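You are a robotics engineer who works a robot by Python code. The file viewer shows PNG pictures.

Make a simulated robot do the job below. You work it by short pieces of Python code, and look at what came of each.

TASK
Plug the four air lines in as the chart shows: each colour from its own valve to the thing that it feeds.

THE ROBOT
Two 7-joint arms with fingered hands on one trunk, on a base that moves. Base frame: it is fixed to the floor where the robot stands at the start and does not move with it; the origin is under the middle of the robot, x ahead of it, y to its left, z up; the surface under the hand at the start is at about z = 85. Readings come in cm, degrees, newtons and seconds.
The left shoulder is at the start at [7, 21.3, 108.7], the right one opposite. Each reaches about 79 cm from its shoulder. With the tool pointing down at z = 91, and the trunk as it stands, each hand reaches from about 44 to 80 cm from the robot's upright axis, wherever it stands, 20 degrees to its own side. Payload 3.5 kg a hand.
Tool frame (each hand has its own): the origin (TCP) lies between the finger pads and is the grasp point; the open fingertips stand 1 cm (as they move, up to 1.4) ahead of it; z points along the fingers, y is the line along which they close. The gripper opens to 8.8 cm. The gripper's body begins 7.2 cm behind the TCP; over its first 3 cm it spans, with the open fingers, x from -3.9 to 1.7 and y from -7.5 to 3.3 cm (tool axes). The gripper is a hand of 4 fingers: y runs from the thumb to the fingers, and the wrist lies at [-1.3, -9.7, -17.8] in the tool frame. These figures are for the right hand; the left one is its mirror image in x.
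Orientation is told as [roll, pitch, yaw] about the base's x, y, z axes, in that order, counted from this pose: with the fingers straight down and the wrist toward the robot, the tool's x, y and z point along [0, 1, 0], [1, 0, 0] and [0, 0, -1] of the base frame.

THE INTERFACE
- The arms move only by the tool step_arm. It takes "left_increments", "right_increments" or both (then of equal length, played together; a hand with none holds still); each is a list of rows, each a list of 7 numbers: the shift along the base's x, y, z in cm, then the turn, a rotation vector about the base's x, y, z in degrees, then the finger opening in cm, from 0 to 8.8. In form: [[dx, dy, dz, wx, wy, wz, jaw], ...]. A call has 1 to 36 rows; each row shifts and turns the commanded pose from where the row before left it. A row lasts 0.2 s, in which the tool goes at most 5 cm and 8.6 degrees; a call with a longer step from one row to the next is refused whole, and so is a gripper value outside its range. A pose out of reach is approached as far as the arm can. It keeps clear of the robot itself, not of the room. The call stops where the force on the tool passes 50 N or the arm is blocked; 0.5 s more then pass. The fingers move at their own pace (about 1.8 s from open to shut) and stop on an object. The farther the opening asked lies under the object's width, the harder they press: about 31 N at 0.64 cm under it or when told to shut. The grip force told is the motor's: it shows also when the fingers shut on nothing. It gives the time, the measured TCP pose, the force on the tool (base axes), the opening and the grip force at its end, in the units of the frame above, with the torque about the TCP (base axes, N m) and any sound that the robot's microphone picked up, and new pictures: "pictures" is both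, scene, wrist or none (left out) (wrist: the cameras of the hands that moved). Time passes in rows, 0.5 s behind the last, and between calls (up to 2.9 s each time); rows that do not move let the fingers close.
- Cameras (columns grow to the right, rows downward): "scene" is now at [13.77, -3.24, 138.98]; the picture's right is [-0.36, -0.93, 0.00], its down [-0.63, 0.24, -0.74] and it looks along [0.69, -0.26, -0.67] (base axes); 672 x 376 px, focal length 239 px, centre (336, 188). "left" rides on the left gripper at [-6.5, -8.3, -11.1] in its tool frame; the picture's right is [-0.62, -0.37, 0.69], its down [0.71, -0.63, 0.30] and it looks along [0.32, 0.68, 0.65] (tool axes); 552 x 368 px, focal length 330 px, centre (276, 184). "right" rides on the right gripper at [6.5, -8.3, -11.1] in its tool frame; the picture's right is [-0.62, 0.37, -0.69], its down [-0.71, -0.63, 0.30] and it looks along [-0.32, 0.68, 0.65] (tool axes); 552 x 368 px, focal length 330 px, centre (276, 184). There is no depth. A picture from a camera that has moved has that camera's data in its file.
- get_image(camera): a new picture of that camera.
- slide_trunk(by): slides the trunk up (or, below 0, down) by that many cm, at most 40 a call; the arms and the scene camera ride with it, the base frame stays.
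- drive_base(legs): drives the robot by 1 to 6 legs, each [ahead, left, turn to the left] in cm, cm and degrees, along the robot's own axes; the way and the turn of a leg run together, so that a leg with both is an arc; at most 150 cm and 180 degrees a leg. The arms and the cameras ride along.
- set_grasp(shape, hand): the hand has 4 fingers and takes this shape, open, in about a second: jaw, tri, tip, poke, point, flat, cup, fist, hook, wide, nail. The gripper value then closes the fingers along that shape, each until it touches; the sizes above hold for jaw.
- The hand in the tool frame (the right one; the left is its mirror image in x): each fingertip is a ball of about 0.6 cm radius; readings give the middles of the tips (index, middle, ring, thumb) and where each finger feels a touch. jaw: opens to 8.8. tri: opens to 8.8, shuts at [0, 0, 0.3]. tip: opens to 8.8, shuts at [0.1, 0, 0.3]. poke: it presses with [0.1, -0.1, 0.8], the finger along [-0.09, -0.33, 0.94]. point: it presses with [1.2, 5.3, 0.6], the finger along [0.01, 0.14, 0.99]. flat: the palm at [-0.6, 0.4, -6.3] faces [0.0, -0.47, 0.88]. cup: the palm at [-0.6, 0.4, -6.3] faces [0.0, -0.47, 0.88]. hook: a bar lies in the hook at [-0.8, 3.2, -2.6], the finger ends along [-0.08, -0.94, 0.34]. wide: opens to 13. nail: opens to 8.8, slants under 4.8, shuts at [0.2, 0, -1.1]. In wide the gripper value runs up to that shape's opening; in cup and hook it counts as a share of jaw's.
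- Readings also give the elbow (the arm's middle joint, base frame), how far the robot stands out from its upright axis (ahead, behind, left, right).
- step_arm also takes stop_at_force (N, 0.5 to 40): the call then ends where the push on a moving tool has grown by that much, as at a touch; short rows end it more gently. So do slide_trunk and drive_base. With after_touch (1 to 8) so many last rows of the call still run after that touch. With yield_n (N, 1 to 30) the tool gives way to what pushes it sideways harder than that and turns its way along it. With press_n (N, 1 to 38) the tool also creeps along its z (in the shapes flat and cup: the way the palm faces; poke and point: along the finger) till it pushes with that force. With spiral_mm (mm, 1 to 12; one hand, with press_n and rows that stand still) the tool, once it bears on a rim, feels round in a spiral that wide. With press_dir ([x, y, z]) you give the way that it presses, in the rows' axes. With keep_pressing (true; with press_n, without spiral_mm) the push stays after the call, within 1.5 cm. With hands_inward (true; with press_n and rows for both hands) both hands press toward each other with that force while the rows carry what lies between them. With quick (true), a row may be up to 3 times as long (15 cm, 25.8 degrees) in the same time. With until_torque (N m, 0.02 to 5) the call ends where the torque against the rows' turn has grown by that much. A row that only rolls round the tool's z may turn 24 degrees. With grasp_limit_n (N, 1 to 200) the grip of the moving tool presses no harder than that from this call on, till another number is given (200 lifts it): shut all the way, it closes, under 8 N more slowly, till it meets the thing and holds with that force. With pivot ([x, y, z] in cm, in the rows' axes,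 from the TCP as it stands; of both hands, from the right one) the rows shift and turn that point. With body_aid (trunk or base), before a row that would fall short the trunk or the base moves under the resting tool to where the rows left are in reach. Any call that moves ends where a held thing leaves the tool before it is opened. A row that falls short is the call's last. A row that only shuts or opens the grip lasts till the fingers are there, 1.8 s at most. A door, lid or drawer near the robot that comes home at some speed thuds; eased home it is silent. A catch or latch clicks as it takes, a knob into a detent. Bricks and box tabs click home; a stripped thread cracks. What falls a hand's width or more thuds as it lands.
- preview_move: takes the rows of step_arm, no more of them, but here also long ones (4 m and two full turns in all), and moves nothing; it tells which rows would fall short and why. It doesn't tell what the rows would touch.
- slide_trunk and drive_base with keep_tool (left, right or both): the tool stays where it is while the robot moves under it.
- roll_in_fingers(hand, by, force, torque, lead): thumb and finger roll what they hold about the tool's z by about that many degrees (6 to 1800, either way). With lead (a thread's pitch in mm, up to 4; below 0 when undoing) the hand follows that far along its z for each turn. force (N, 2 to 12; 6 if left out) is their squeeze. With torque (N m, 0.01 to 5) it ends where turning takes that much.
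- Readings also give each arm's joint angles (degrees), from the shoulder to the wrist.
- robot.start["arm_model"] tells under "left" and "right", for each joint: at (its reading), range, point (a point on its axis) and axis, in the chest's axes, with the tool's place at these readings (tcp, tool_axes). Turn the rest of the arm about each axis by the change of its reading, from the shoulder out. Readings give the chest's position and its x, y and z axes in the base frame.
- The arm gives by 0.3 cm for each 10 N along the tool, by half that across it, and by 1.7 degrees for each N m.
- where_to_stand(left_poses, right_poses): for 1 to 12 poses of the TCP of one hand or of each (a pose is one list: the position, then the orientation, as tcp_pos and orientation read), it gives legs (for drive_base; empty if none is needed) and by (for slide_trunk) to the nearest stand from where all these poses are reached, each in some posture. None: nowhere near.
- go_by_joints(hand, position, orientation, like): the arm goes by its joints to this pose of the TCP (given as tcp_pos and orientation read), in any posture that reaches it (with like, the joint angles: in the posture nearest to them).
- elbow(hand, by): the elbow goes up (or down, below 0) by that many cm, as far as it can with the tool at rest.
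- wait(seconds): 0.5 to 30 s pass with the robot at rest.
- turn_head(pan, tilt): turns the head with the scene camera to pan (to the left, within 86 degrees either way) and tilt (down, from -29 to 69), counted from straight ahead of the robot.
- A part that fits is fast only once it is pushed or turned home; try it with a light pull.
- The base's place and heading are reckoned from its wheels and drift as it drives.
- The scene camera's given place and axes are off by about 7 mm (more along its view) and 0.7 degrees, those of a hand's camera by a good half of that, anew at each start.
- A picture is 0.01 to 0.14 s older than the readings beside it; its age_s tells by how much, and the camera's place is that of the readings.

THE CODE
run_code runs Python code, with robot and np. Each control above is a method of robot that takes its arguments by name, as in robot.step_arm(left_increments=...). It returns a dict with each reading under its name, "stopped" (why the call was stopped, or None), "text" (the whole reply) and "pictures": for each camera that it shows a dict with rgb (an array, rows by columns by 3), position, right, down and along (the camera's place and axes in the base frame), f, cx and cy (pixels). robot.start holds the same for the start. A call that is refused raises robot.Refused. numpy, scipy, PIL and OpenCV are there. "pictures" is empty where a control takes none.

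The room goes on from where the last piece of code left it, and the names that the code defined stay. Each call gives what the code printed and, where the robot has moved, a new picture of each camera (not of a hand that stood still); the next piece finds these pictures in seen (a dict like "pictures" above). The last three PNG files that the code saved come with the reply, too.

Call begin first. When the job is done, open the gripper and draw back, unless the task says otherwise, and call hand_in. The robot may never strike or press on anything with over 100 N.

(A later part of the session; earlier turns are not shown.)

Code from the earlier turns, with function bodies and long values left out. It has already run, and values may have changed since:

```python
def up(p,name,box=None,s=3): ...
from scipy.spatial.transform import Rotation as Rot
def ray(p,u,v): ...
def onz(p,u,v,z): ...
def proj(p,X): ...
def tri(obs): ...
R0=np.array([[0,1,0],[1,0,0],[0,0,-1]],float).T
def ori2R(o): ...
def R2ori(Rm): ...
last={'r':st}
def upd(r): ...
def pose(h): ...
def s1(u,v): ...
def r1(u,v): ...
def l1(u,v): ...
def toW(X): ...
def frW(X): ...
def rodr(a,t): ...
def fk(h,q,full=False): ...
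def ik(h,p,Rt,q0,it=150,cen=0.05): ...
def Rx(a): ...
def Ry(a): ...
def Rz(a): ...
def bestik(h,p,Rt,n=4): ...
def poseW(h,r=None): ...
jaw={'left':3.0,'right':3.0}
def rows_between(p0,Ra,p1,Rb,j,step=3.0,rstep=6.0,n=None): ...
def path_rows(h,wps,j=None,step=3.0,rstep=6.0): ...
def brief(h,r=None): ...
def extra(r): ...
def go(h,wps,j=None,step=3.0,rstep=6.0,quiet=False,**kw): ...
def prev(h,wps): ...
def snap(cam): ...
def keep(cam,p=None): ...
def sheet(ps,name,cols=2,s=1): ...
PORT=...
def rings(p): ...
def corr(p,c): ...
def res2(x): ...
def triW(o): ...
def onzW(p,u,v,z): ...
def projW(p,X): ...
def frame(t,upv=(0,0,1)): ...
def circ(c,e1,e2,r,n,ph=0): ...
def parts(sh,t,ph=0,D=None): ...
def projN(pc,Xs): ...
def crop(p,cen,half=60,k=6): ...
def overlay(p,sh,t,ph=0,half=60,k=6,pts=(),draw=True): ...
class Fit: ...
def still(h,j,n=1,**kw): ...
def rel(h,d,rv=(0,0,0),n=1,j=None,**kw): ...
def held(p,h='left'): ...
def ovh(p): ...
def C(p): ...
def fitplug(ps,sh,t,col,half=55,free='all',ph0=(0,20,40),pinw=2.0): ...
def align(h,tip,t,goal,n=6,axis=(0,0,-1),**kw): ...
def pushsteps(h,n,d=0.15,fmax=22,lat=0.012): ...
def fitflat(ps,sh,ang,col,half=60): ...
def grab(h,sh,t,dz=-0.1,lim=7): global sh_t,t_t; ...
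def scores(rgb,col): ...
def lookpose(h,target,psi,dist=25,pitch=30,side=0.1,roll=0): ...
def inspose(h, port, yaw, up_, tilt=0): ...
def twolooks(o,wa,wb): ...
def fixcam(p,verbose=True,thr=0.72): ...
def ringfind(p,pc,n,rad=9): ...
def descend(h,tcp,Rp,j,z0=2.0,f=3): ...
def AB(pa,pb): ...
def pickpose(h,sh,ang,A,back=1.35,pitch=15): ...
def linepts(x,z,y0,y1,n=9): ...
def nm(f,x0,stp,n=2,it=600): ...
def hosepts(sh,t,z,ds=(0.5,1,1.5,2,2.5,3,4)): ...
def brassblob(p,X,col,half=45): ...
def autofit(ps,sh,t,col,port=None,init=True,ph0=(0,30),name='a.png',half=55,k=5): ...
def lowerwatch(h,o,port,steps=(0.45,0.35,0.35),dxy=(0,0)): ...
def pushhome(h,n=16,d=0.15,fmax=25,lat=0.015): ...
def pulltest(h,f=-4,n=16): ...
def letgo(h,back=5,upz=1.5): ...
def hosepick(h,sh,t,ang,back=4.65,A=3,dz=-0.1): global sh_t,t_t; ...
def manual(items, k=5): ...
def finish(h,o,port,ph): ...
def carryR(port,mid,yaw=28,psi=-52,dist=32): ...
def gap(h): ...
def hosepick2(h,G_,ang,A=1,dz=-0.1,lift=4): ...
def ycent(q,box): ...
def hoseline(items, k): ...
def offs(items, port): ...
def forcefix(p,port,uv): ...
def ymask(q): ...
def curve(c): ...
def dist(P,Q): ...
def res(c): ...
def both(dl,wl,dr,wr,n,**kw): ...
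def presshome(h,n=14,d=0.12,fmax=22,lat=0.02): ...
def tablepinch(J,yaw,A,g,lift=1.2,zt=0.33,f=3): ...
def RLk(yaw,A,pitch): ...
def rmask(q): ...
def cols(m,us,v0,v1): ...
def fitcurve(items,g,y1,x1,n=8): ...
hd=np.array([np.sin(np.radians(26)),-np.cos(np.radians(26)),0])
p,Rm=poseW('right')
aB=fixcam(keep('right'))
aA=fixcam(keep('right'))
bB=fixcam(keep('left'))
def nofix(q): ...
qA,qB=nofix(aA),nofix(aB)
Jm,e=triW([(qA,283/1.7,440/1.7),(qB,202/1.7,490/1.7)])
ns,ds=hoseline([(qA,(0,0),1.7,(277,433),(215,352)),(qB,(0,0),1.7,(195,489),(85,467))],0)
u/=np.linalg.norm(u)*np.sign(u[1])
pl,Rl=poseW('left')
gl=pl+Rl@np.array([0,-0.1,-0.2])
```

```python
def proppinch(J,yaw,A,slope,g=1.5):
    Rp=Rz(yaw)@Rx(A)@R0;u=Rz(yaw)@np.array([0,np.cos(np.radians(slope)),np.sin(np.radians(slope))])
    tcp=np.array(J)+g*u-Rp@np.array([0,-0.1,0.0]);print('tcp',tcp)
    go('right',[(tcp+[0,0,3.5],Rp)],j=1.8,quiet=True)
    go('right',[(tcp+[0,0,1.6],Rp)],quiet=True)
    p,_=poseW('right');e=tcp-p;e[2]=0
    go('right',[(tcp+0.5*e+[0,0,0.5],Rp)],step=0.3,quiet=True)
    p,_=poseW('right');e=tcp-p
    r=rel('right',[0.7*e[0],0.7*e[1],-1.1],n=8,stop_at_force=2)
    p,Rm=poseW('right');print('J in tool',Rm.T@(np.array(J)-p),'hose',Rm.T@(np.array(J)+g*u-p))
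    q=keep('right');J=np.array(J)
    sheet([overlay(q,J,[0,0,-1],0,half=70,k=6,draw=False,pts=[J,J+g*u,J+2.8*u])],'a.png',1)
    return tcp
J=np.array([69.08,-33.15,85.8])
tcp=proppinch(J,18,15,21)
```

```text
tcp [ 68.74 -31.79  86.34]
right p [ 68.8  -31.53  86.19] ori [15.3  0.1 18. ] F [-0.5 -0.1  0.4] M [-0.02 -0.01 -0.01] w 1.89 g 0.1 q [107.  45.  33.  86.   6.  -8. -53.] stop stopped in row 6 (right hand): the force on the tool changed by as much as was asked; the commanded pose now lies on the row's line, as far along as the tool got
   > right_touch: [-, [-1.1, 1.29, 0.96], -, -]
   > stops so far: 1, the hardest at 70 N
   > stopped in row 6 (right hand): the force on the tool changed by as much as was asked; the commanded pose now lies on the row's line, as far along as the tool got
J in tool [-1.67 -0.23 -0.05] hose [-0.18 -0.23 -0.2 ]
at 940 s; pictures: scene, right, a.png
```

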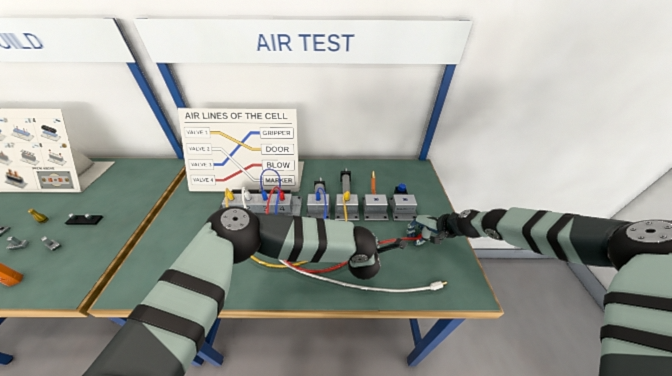

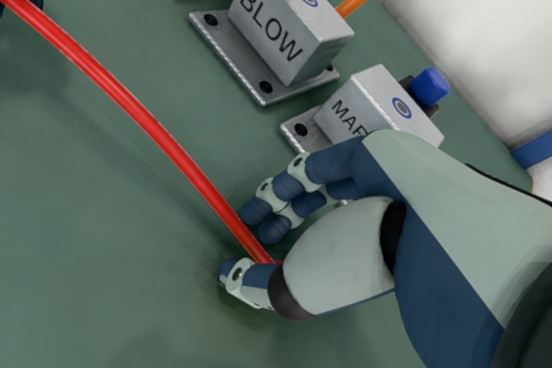

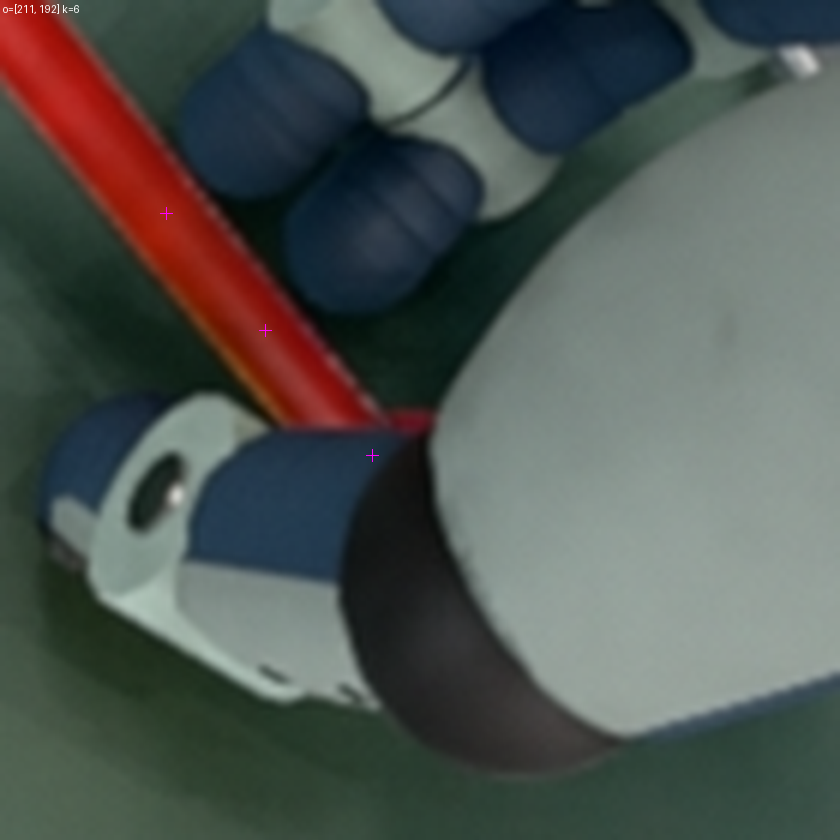

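```python
p,Rm=poseW('right')
rel('right',-0.2*Rm[:,2]-0.15*Rm[:,0]-0.08*Rm[:,1],n=2)
p,Rm=poseW('right');print('J in tool',Rm.T@(J-p))
for i in range(4):
    r=still('right',0,4,grasp_limit_n=8);gap('right')
    if r['right_grip_force']>7.3: break
a0=keep('right')
both([0,0,1.0],[0,0,0],[0,0,2.0],[0,0,0],6);gap('right');print(last['r']['right_grip_force'])
a1=keep('right')
sheet([crop(q,(260,260),70,5)[0] for q in (a0,a1)],'a.png',2)
```

```text
right p [ 68.74 -31.94  86.5 ] ori [15.3  0.  17.9] F [ 0.56 -0.85  0.7 ] M [-0.01 -0.02 -0.01] w 1.85 g 0.0 q [107.  45.  33.  86.   6.  -9. -53.] stop None
   > stops so far: 1, the hardest at 70 N
J in tool [-1.4  -0.05  0.34]
right p [ 68.57 -31.85  86.43] ori [15.3  0.  17.9] F [-0.14 -0.71  2.1 ] M [ 0.02  0.01 -0.04] w 0.02 g 6.3 q [107.  45.  33.  86.   6.  -9. -53.] stop None
   > left_mean force: [-0.27, 0.03, -0.3]
   > right_mean force: [-0.35, -0.26, 0.53]
   > right_touch: [-, [-1.05, 0.37, 1.34], -, -]
   > stops so far: 1, the hardest at 70 N
gaps [1.31 1.4 ] [[1.03, 0.38, 0.42], [-0.71, 0.47, 0.6], [0.03, -0.93, 0.49]]
right p [ 68.71 -31.91  86.52] ori [15.4 -0.1 18. ] F [-0.82 -0.12  2.  ] M [-0.04  0.01  0.01] w 0.02 g 7.7 q [107.  45.  33.  86.   6.  -9. -53.] stop None
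   > left_mean force: [-0.15, 0.06, -0.3]
   > right_mean force: [-0.09, -0.57, 1.72]
   > right_touch: [-, [-0.95, 0.38, 1.33], -, -]
   > stops so far: 1, the hardest at 70 N
gaps [1.16 1.36] [[0.85, 0.27, 0.33], [-0.54, 0.47, 0.59], [0.08, -0.89, 0.49]]
gaps [1.16 1.41] [[0.87, 0.27, 0.37], [-0.75, 0.52, 0.52], [-0.02, -0.89, 0.49]]
3.3
at 946 s; pictures: scene, right, left, a.png
```

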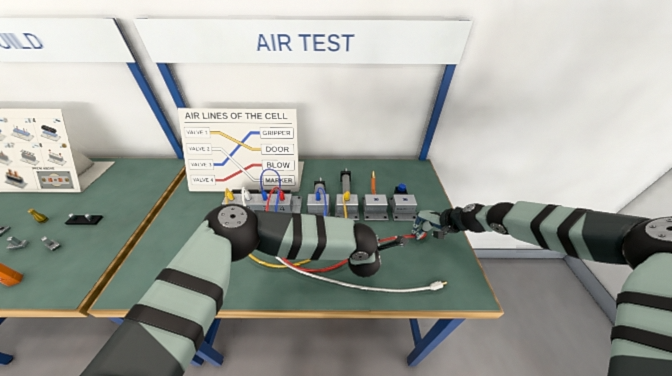

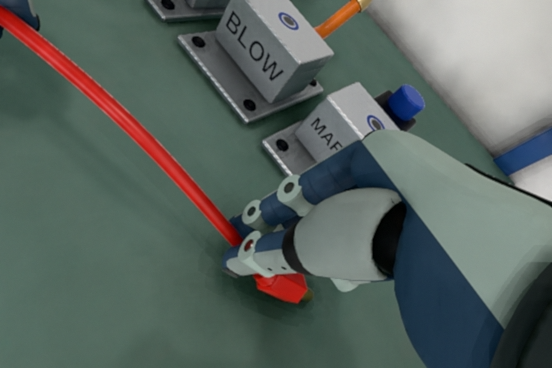

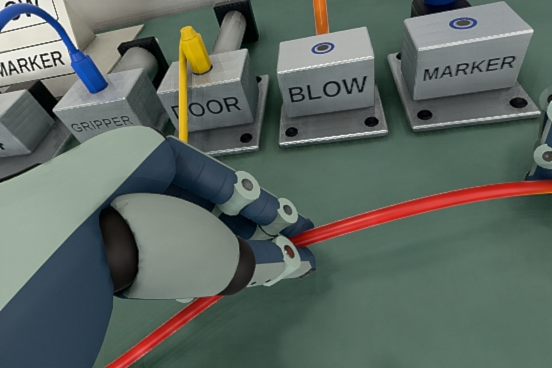

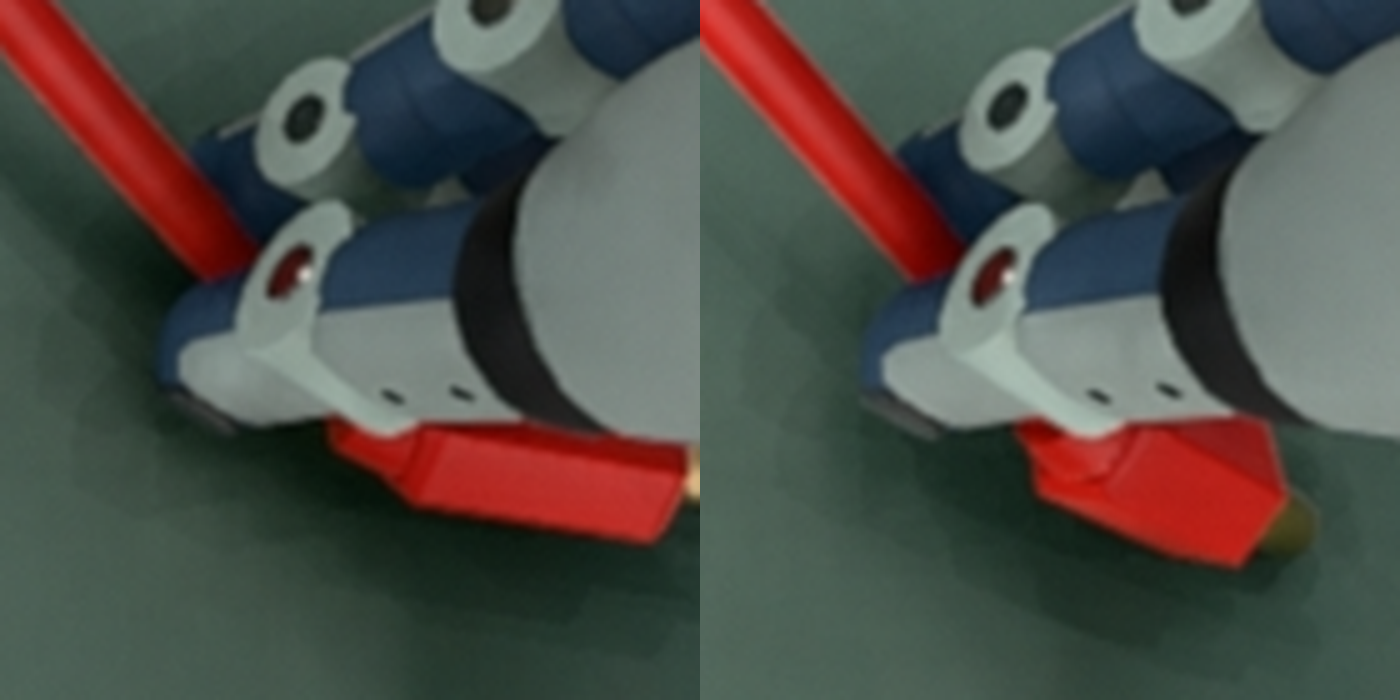

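```python
jaw['left']=2.4
upd(robot.step_arm(left_increments=[[0,0,0,0,0,0,2.4]]*2))
pl,Rl=poseW('left')
w1=lookpose('left',PORT['B']+[0,0,2.5],-50,32,pitch=22,roll=10,side=0.05);print(w1[0])
wp=[(pl-Rl[:,2]*4+[0,0,0.5],Rl),(np.array([64,-14,99.]),Rz(5)@Ry(-8)@Rx(-15)@R0),(w1[0]+[-3,-1,2],w1[1]),w1]
prev('left',wp)
go('left',wp,step=1.5,quiet=True);gap('right')
for w in [(np.array([69,-31,92.0]),Rz(10)@Rx(20)@R0),(np.array([69.5,-30,94.0]),Rz(0)@Rx(40)@R0)]:
    go('right',[w],step=0.7,rstep=3,quiet=True);gap('right');print(last['r']['right_grip_force'])
b=fixcam(keep('left'));a=keep('right')
```

```text
[ 78.63  -5.62 105.17]
every row is in reach
left fingertips at the last pose, as now bent (base frame): [[70.6, -36.7, 105.4], [71.9, -36.4, 105.6], [71.7, -32.2, 109.6], [70.5, -33.1, 104.3]]
gaps [1.16 1.41] [[0.87, 0.27, 0.37], [-0.75, 0.52, 0.52], [-0.02, -0.89, 0.49]]
gaps [1.17 1.41] [[0.92, 0.28, 0.51], [-0.75, 0.52, 0.52], [-0.02, -0.89, 0.49]]
3.7
gaps [1.17 1.41] [[0.92, 0.28, 0.51], [-0.75, 0.52, 0.52], [-0.02, -0.89, 0.49]]
3.8
left [('B', [-0.2, -0.0], 0.93), ('M', [-0.2, -0.0], 0.92)]
at 957 s; pictures: scene, right, left
```

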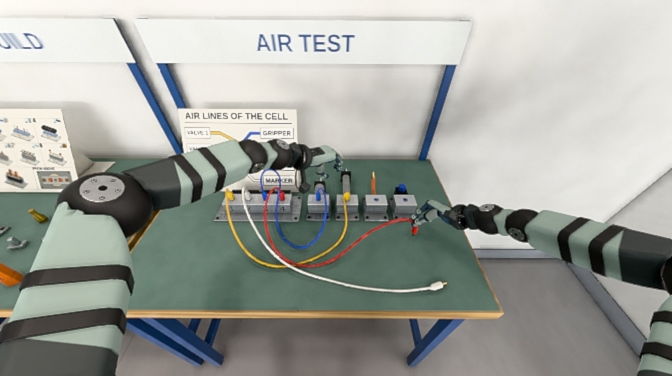

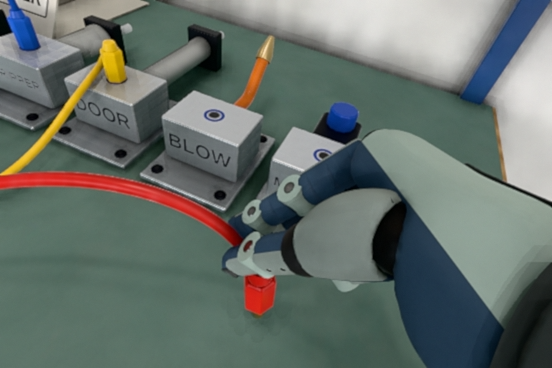

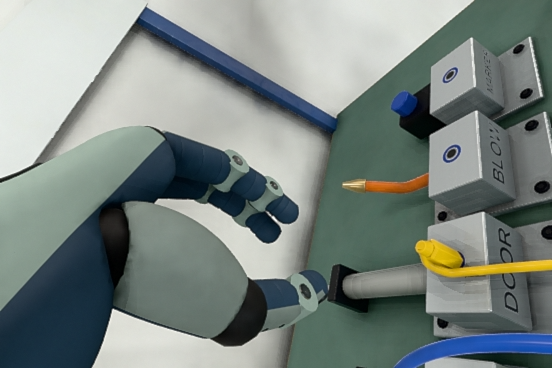

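```python
Ri=Rz(-25)@Ry(-4)@Rx(86)@R0
tgt=PORT['B']+[0.2,-0.2,8.7]
wp=[(np.array([72,-27,97.5]),Rz(-14)@Rx(62)@R0),(tgt+[-6,-2,1.0],Ri),(tgt,Ri)]
prev('right',wp)
for w in wp:
    go('right',[w],step=1.2,rstep=3.5,quiet=True);gap('right')
    f=np.array(last['r']['right_fingertips'])
    if f[0,1]-f[3,1]<0.9: break
upd(robot.wait(seconds=1.5));brief('right')
b1=fixcam(keep('left'));a1=fixcam(keep('right'))
sheet([overlay(q,PORT['B']+[0,0,3.8],[0,0,-1],0,half=hf,k=k,draw=False,pts=[PORT['B'],PORT['B']+[0,0,2]]) for q,hf,k in ((b1,66,6),(a1,99,4))],'a.png',2)
```

```text
every row is in reach
right fingertips at the last pose, as now bent (base frame): [[68.9, -50.1, 99.8], [69.2, -50.3, 98.2], [64.3, -53.7, 97.2], [68.2, -49.2, 98.8]]
gaps [1.23 1.41] [[0.82, 0.34, 0.36], [-0.75, 0.52, 0.52], [-0.02, -0.89, 0.49]]
gaps [1.23 1.41] [[0.82, 0.34, 0.36], [-0.75, 0.52, 0.52], [-0.02, -0.89, 0.49]]
gaps [1.23 1.47] [[0.82, 0.34, 0.36], [-0.68, 0.58, 0.61], [-0.02, -0.89, 0.49]]
right p [ 82.46 -20.79  98.75] ori [ 85.7  -3.6 -24.9] F [0.76 0.52 0.5 ] M [-0.03 -0.02 -0.02] w 0.02 g 3.5 q [ 76.  36.  63.  64. -35.   5.  -2.] stop None
left [('B', [-0.0, -0.0], 0.92), ('M', [0.2, -0.2], 0.92)]
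right []
at 969 s; pictures: scene, right, a.png
```

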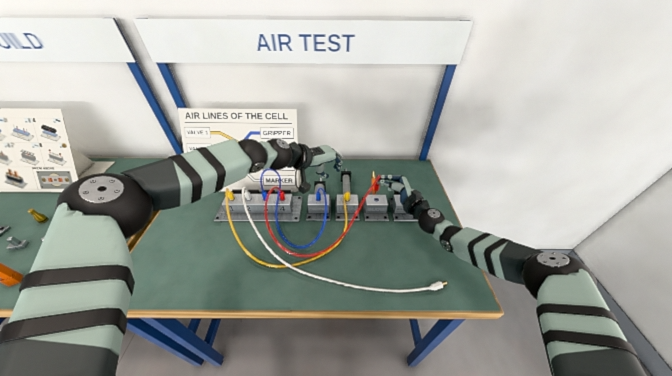

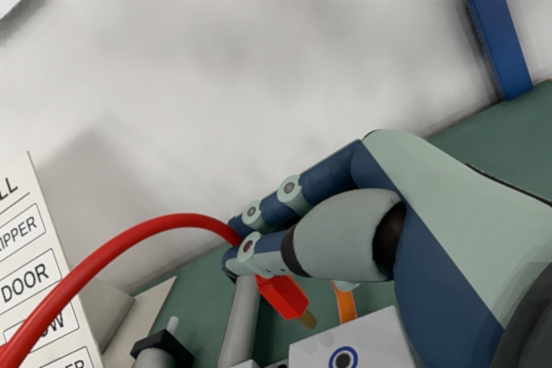

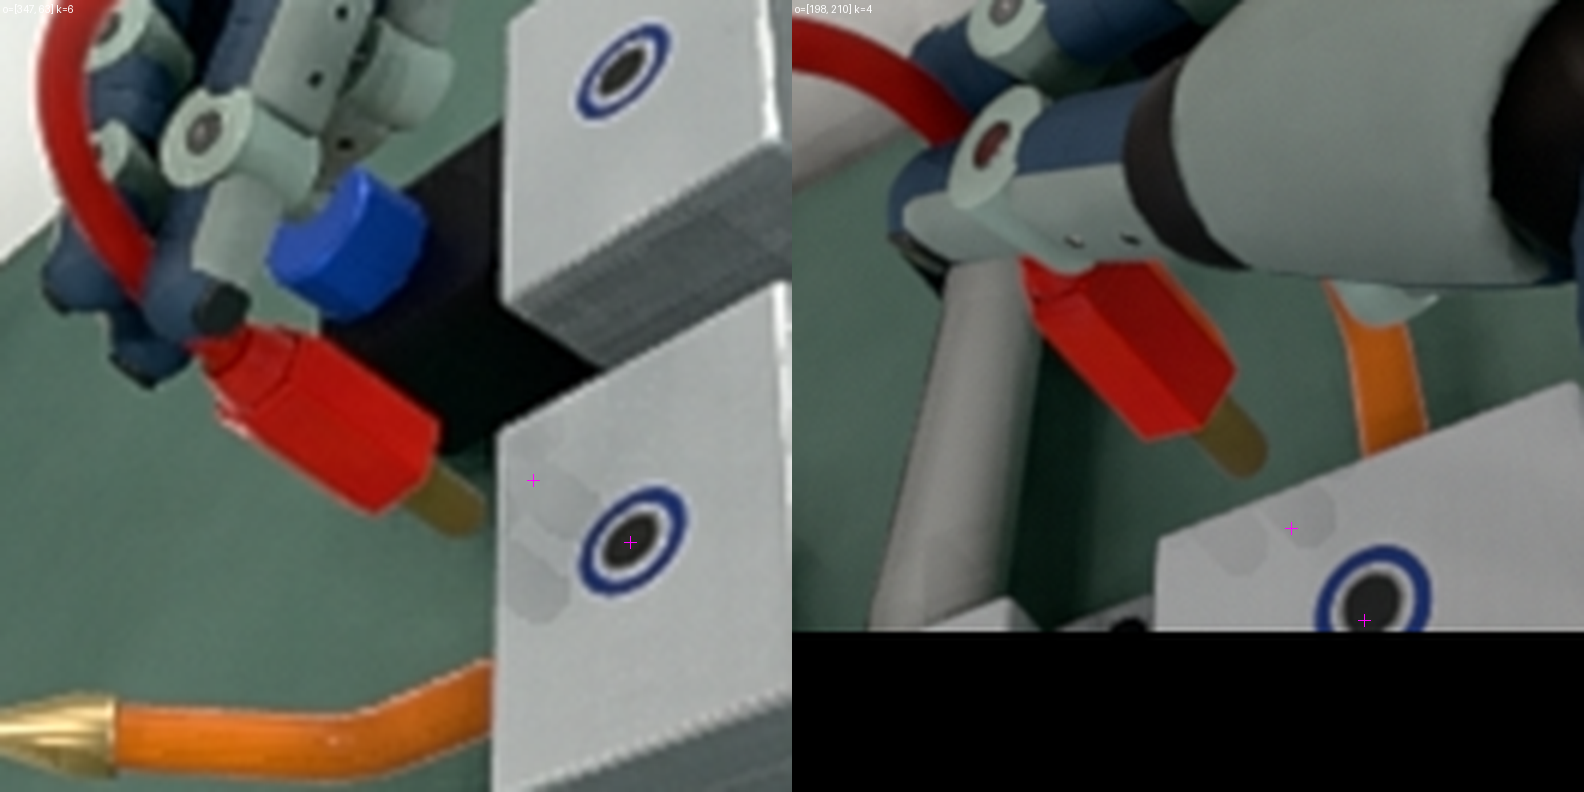

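```python
forcefix(a1,'B',(198+(1373-792)/4,210+603/4));forcefix(b1,'B',(347+632/6,63+541/6))
tp,ax,e=manual([(b1,np.array([347,63.]),np.array([464,514])*5/6,np.array([240,362])*5/6),(a1,np.array([198,210.]),np.array([1248-792,458])*5/4,np.array([1085-792,285])*5/4)])
print(tp-PORT['B'],ax,e)
s_,t_,ph=autofit([b1,a1],tp-1.6*ax,ax,'red','B',init=False,half=60,k=6)
tip=0.5*(tp+s_+1.6*t_)
p,Rm=poseW('right');print('J in tool',Rm.T@(tip+[0,0,4.85]-p))
rel('right',PORT['B']+[0,0,0.65]-tip,n=6);gap('right')
upd(robot.wait(seconds=1.0))
b1=fixcam(keep('left'));a1=fixcam(keep('right'))
sheet([overlay(q,PORT['B']+[0,0,1.5],[0,0,-1],0,half=hf,k=k,draw=False,pts=[PORT['B'],PORT['B']+[0,0,0.6],PORT['B']+[0,0,2]]) for q,hf,k in ((b1,44,9),(a1,49,8))],'b.png',2)
```

```text
[0.76 0.49 2.36] [ 0.07 -0.04 -1.  ] [[0.5, 0.0], [-0.3, -0.8]]
tip [0.81 0.52 2.44] axis [ 0.11 -0.01 -0.99] ph 37
J in tool [-1.37 -0.    0.9 ]
right p [ 81.73 -21.38  97.07] ori [ 85.7  -3.6 -24.9] F [-0.33 -0.24  0.1 ] M [-0.02 -0.03 -0.03] w 0.02 g 3.8 q [ 74.  36.  63.  64. -38.   4.  -2.] stop None
   > stops so far: 1, the hardest at 70 N
gaps [1.23 1.47] [[0.82, 0.34, 0.36], [-0.68, 0.58, 0.61], [-0.02, -0.89, 0.49]]
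left [('B', [-0.0, -0.4], 0.86), ('M', [0.2, -0.2], 0.89)]
right [('B', [-0.6, -3.6], 0.86)]
at 971 s; pictures: scene, right, a.png, b.png
```

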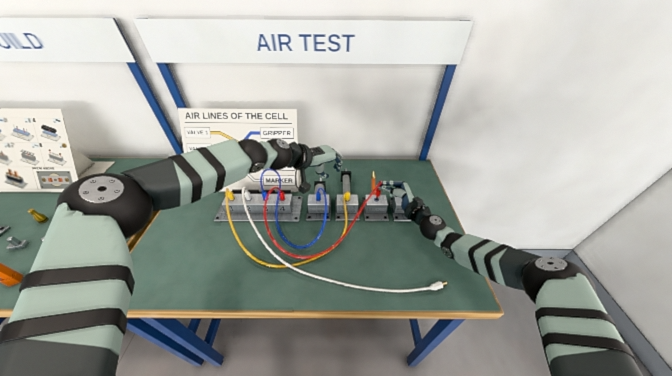

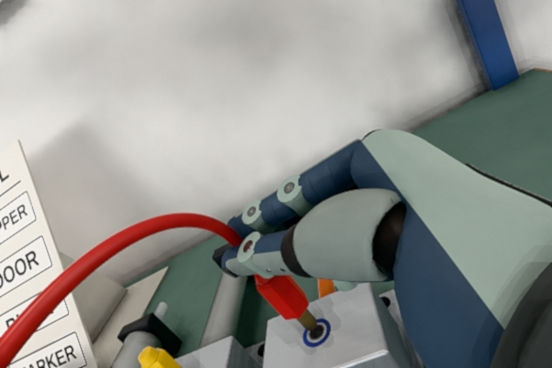

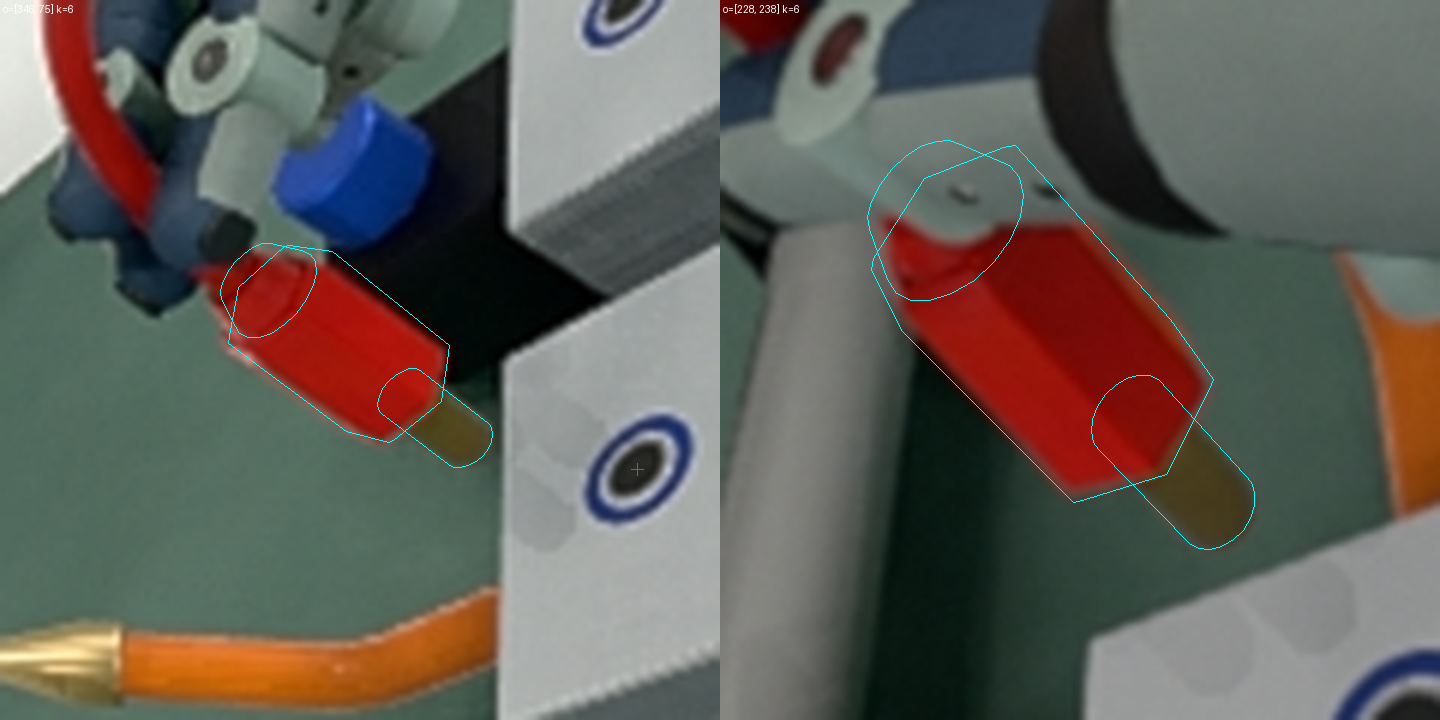

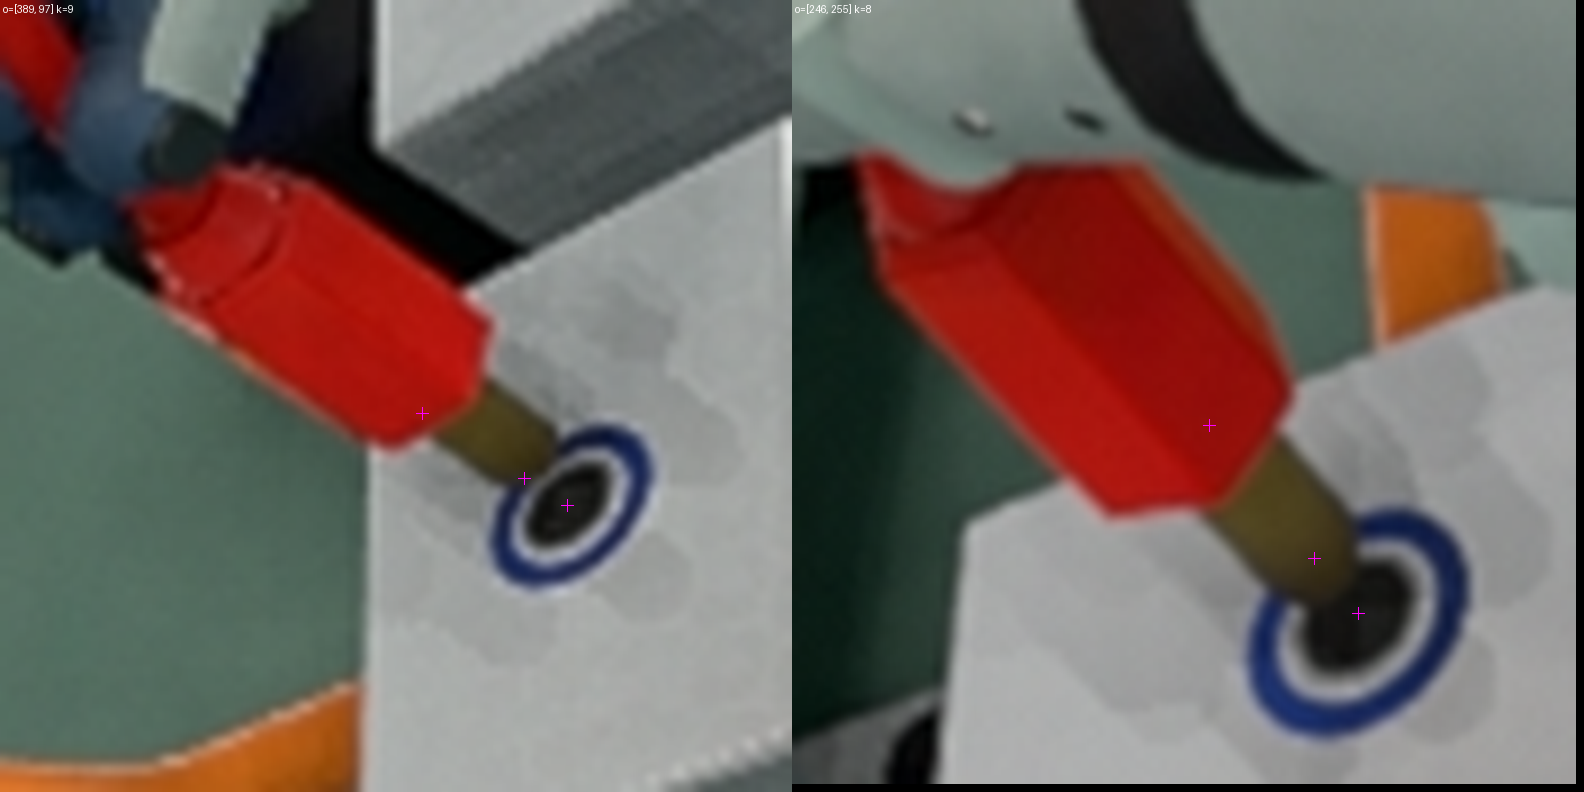

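```python
s=offs([(b1,(389,97),9,(569,506),(457,403),(527,456)),(a1,(246,255),8,(1358-792,619),(1240-792,468),(1318-792,565))],'B')
p,Rm=poseW('right');Jp=p+Rm@np.array([-1.37,-0.1,0.7])
rvv=Rz(-25)@np.array([-10.,0,0]);Q=Rot.from_rotvec(rvv,degrees=True).as_matrix()
pn=Jp+[s[0],s[1],0.15]-Q@(Jp-p)
rel('right',pn-p,rvv,n=5);gap('right')
upd(robot.wait(seconds=1.0))
b1=fixcam(keep('left'));a1=fixcam(keep('right'))
sheet([overlay(q,PORT['B']+[0,0,2.2],[0,0,-1],0,half=hf,k=k,draw=False,pts=[PORT['B'],PORT['B']+[0,0,0.6],PORT['B']+[0,0,2],PORT['B']+[0,0,5.6],PORT['B']+[0,0,7.6]]) for q,hf,k in ((b1,66,6),(a1,66,6))],'b.png',2)
```

```text
shift [0.11 0.07] axis [ 0.06  0.02 -1.  ] lateral [0.13 0.01]
right p [ 81.88 -21.19  97.4 ] ori [ 75.8  -3.6 -24.2] F [ 0.5  0.1 -0.3] M [-0.01  0.01  0.01] w 0.02 g 3.3 q [ 82.  38.  59.  71. -26.   8.  -5.] stop None
   > stops so far: 1, the hardest at 70 N
gaps [1.23 1.47] [[0.82, 0.34, 0.36], [-0.68, 0.58, 0.61], [-0.02, -0.89, 0.49]]
left [('B', [-0.0, -0.2], 0.91), ('M', [-0.0, -0.2], 0.92)]
right [('B', [0.2, -2.8], 0.86)]
at 974 s; pictures: scene, right, b.png
```

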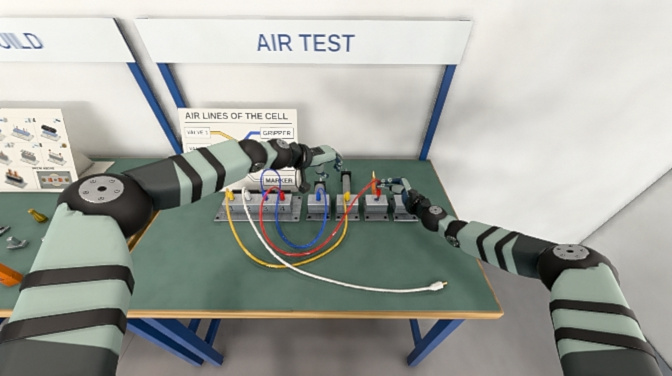

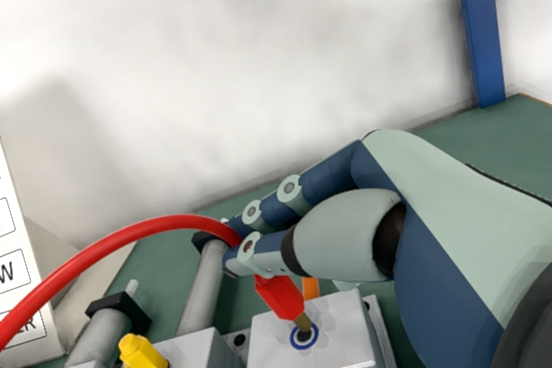

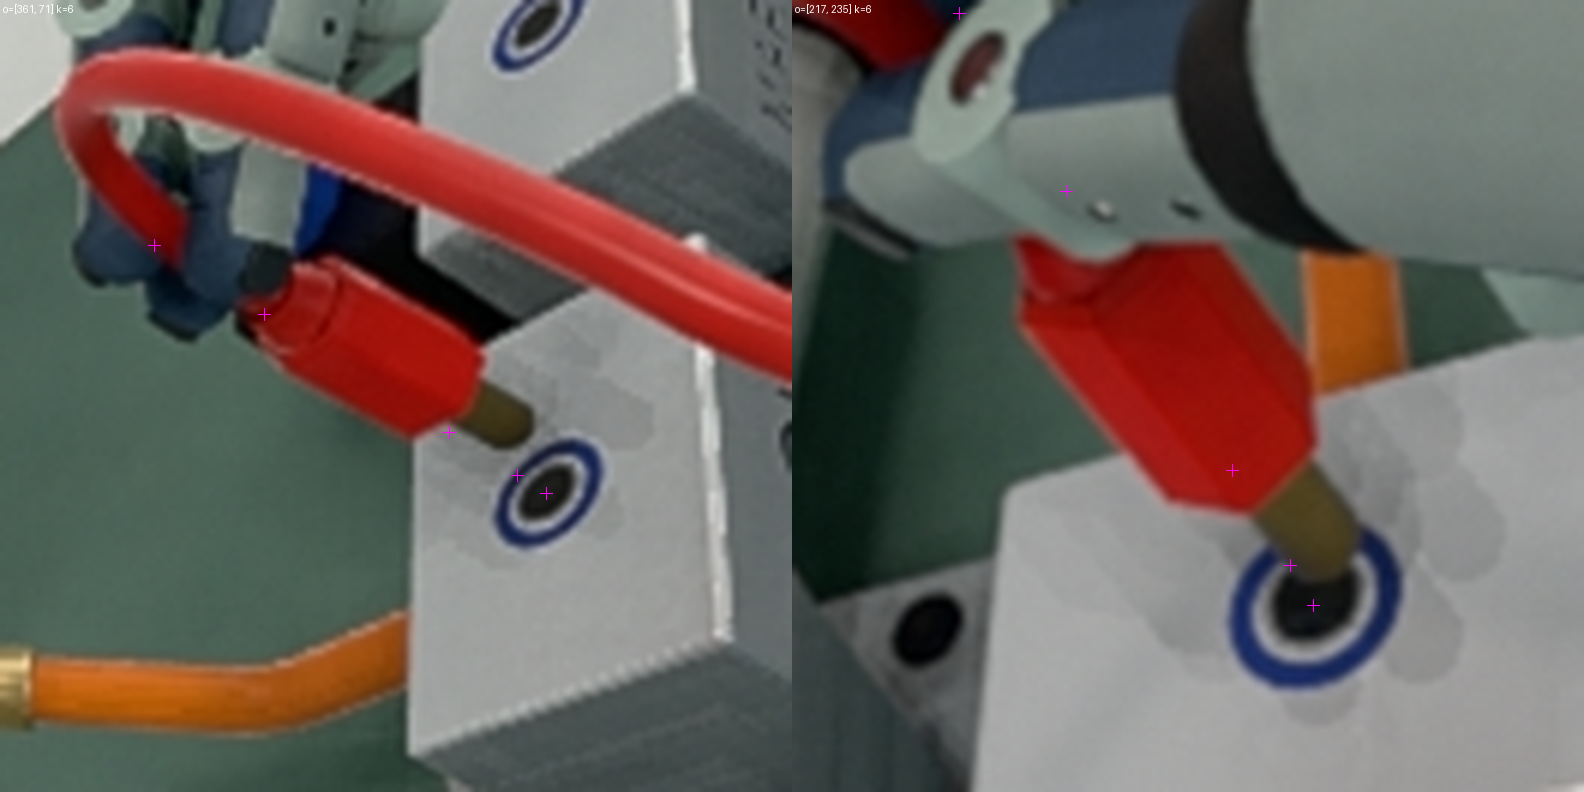

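```python
tp,ax,e=manual([(b1,np.array([361,71.]),np.array([514,427])*5/6,np.array([290,305])*5/6),(a1,np.array([217,235.]),np.array([1327-792,556])*5/6,np.array([1135-792,270])*5/6)])
print(tp-PORT['B'],ax,e)
s_,t_,ph=autofit([b1,a1],tp-1.6*ax,ax,'red','B',init=False,half=60,k=6,name='b.png')
tip=0.5*(tp+s_+1.6*t_);d=PORT['B']+[0,0,0.5]-tip;print(d)
rel('right',d,n=3);gap('right')
upd(robot.wait(seconds=1.0))
b1=fixcam(keep('left'));a1=fixcam(keep('right'))
sheet([overlay(q,PORT['B']+[0,0,1.5],[0,0,-1],0,half=hf,k=k,draw=False,pts=[PORT['B'],PORT['B']+[0,0,0.6],PORT['B']+[0,0,2]]) for q,hf,k in ((b1,44,9),(a1,49,8))],'a.png',2)
```

```text
[-0.3  -0.51  0.89] [-0.02 -0.06 -1.  ] [[0.3, 0.0], [-0.1, -0.4]]
tip [-0.17 -0.51  0.97] axis [ 0.07 -0.09 -0.99] ph 22
[ 0.24  0.51 -0.43]
right p [ 82.15 -20.52  97.02] ori [ 75.9  -3.8 -24.2] F [-0.11 -0.26 -0.8 ] M [-0.   -0.02 -0.01] w 0.02 g 3.6 q [ 82.  37.  59.  69. -27.   8.  -5.] stop None
   > stops so far: 1, the hardest at 70 N
gaps [1.23 1.47] [[0.82, 0.34, 0.36], [-0.68, 0.58, 0.61], [-0.02, -0.89, 0.49]]
left [('B', [-0.0, -0.0], 0.84), ('M', [0.2, -0.2], 0.92)]
right [('B', [2.0, -3.4], 0.86)]
at 976 s; pictures: scene, right, b.png, a.png
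```

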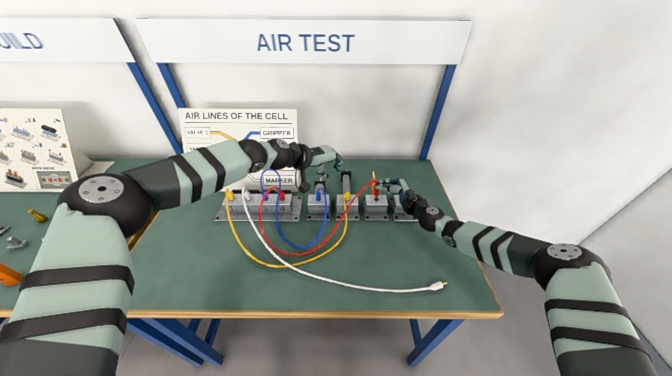

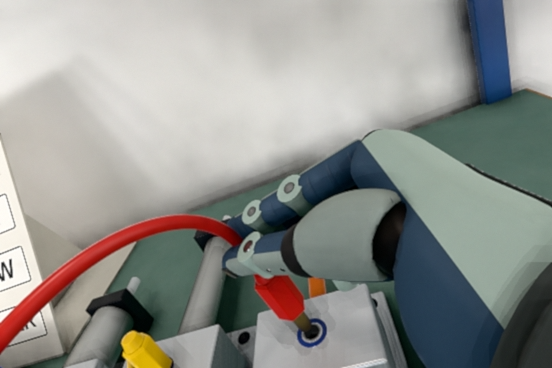

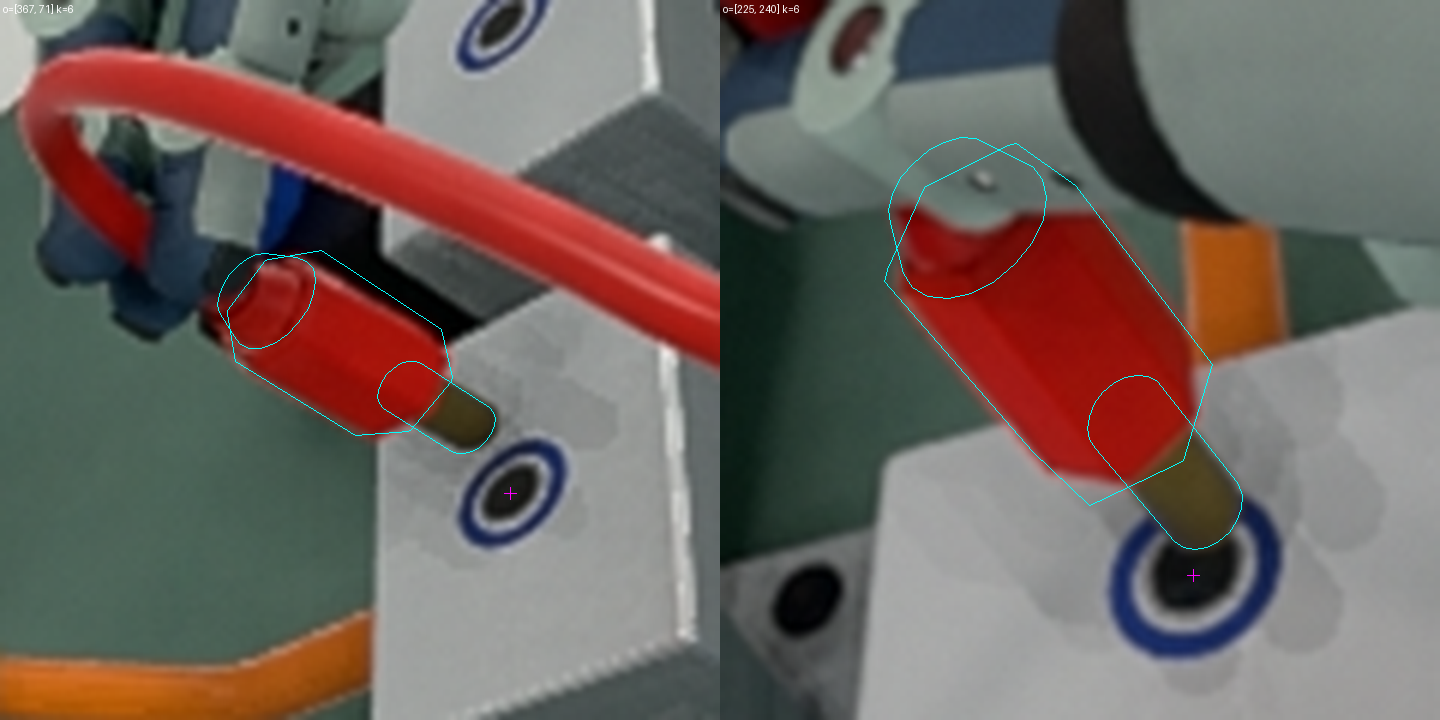

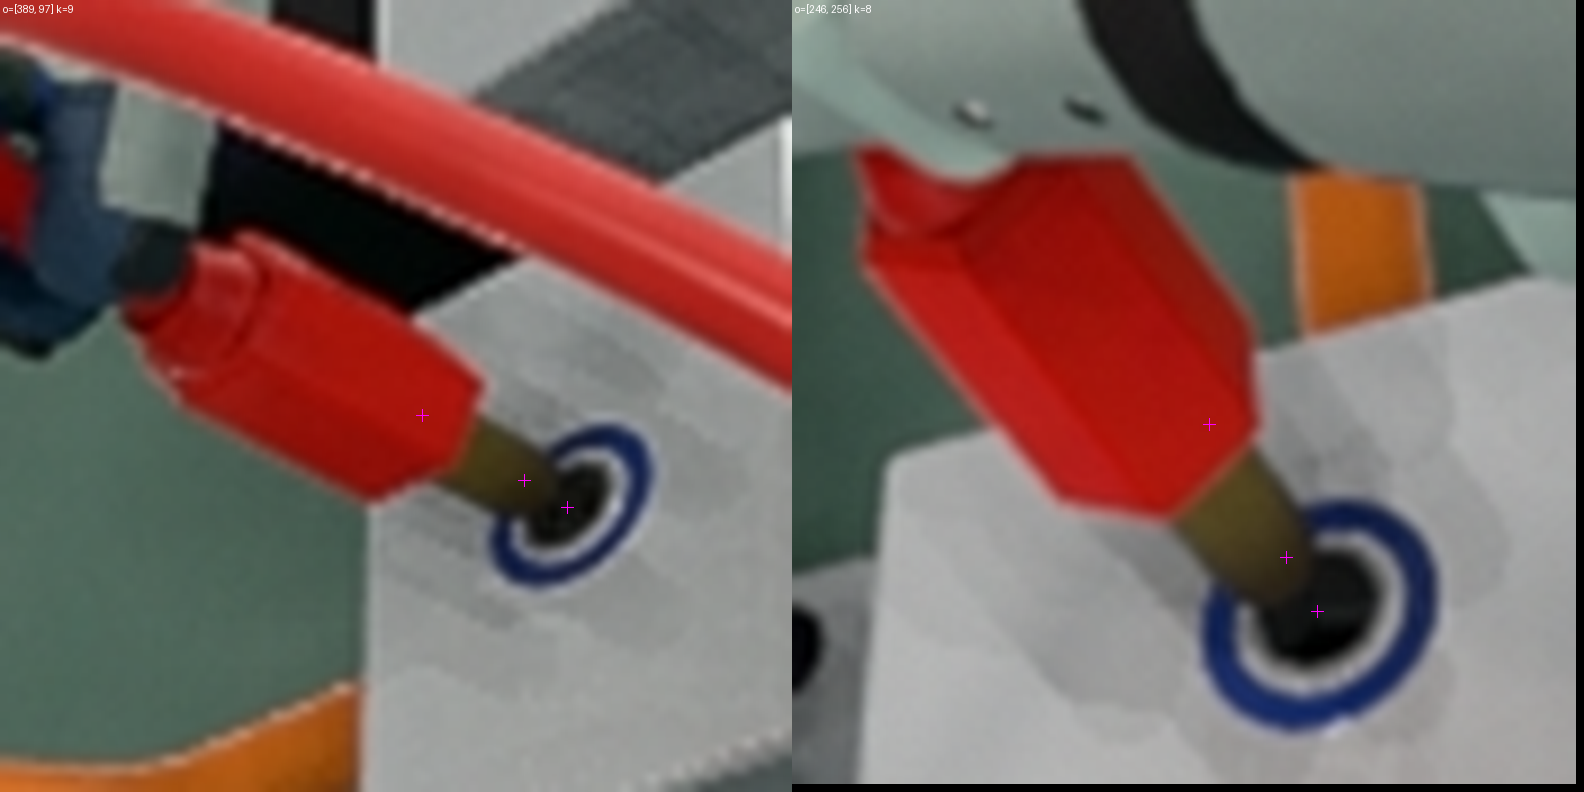

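```python
rel('right',[0.1,-0.12,0],n=2)
b1,a1=lowerwatch('right','left','B',steps=(0.3,0.3,0.25,0.25),dxy=(0.05,-0.25));gap('right');print(last['r']['right_grip_force'])
```

```text
right p [ 82.27 -20.78  96.97] ori [ 75.8  -3.8 -24.1] F [ 0.56 -0.85 -0.2 ] M [ 0.   -0.06  0.  ] w 0.02 g 3.6 q [ 82.  37.  59.  69. -27.   7.  -5.] stop None
   > stops so far: 1, the hardest at 70 N
[ 82.25 -20.79  96.66] [-0.55 -0.04 -0.57] 
[ 82.23 -21.    96.36] [-0.37 -0.14 -0.25] 
[ 82.25 -20.79  96.24] [0.16 0.75 3.48] 
left [('B', [-1.2, -0.6], 0.82), ('M', [-1.0, -0.4], 0.92)]
right [('B', [-0.4, 0.4], 0.8)]
gaps [1.04 1.41] [[0.84, 0.15, 0.44], [-0.77, 0.52, 0.57], [-0.02, -0.89, 0.49]]
8.1
at 980 s; pictures: scene, right, a.png
```

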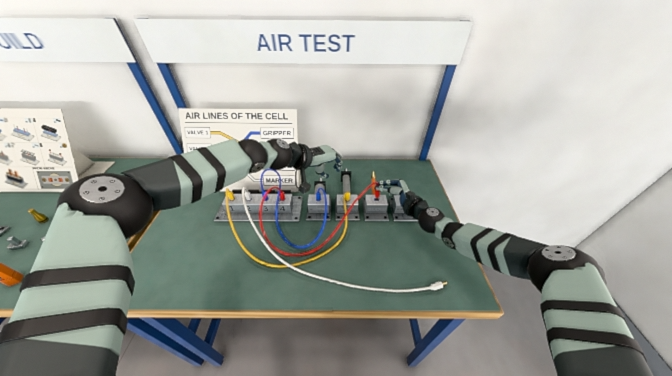

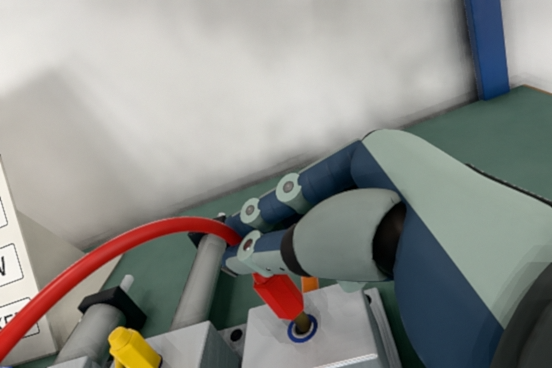

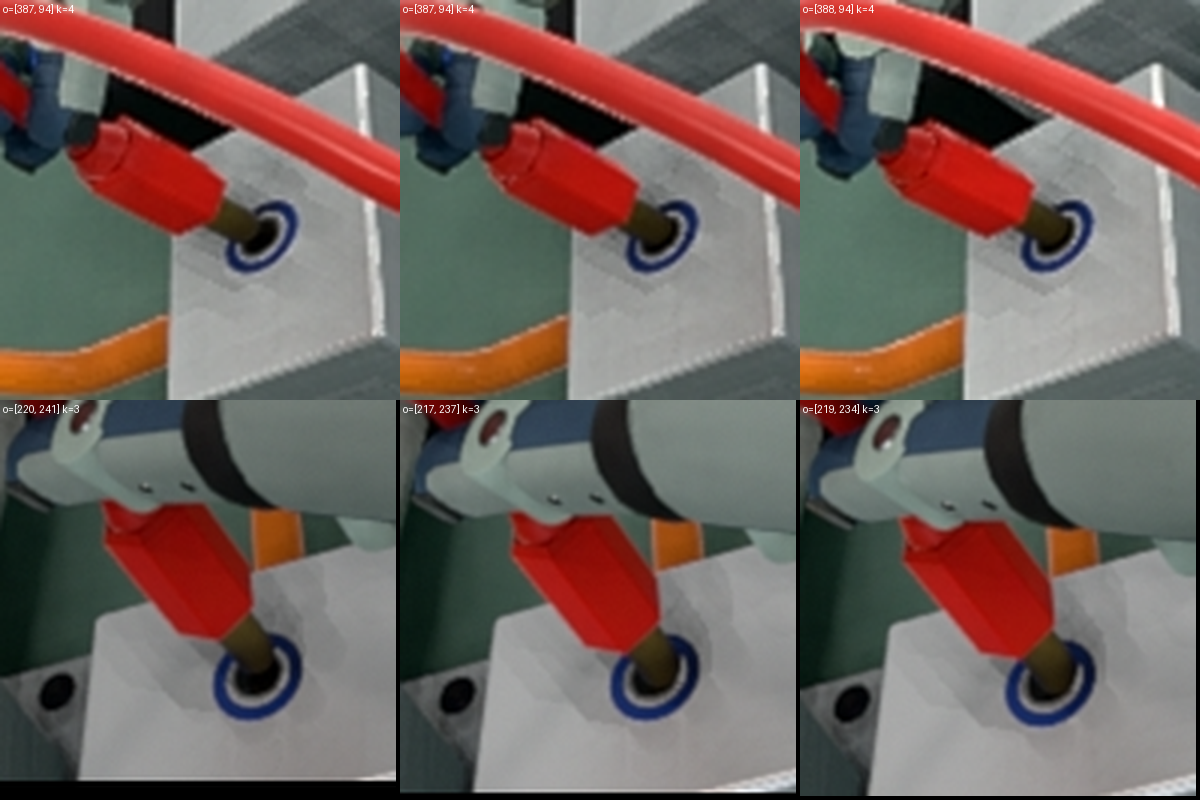

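```python
s_,t_,ph=autofit([b1,a1],PORT['B']+[0,0,1.4],[0,-0.05,-1],'red','B',init=False,half=45,k=8,name='b.png')
sheet([overlay(q,PORT['B']+[0,0,0.2],[0,0,-1],0,half=hf,k=k,draw=False,pts=[PORT['B'],PORT['B']+[0,0,0.6],PORT['B']+[0,0,1.2]]) for q,hf,k in ((b1,25,16),(a1,33,12))],'a.png',2)
```

```text
tip [ 0.13 -0.21 -0.07] axis [ 0.04 -0.09 -1.  ] ph 40
at 980 s; pictures: b.png, a.png
```

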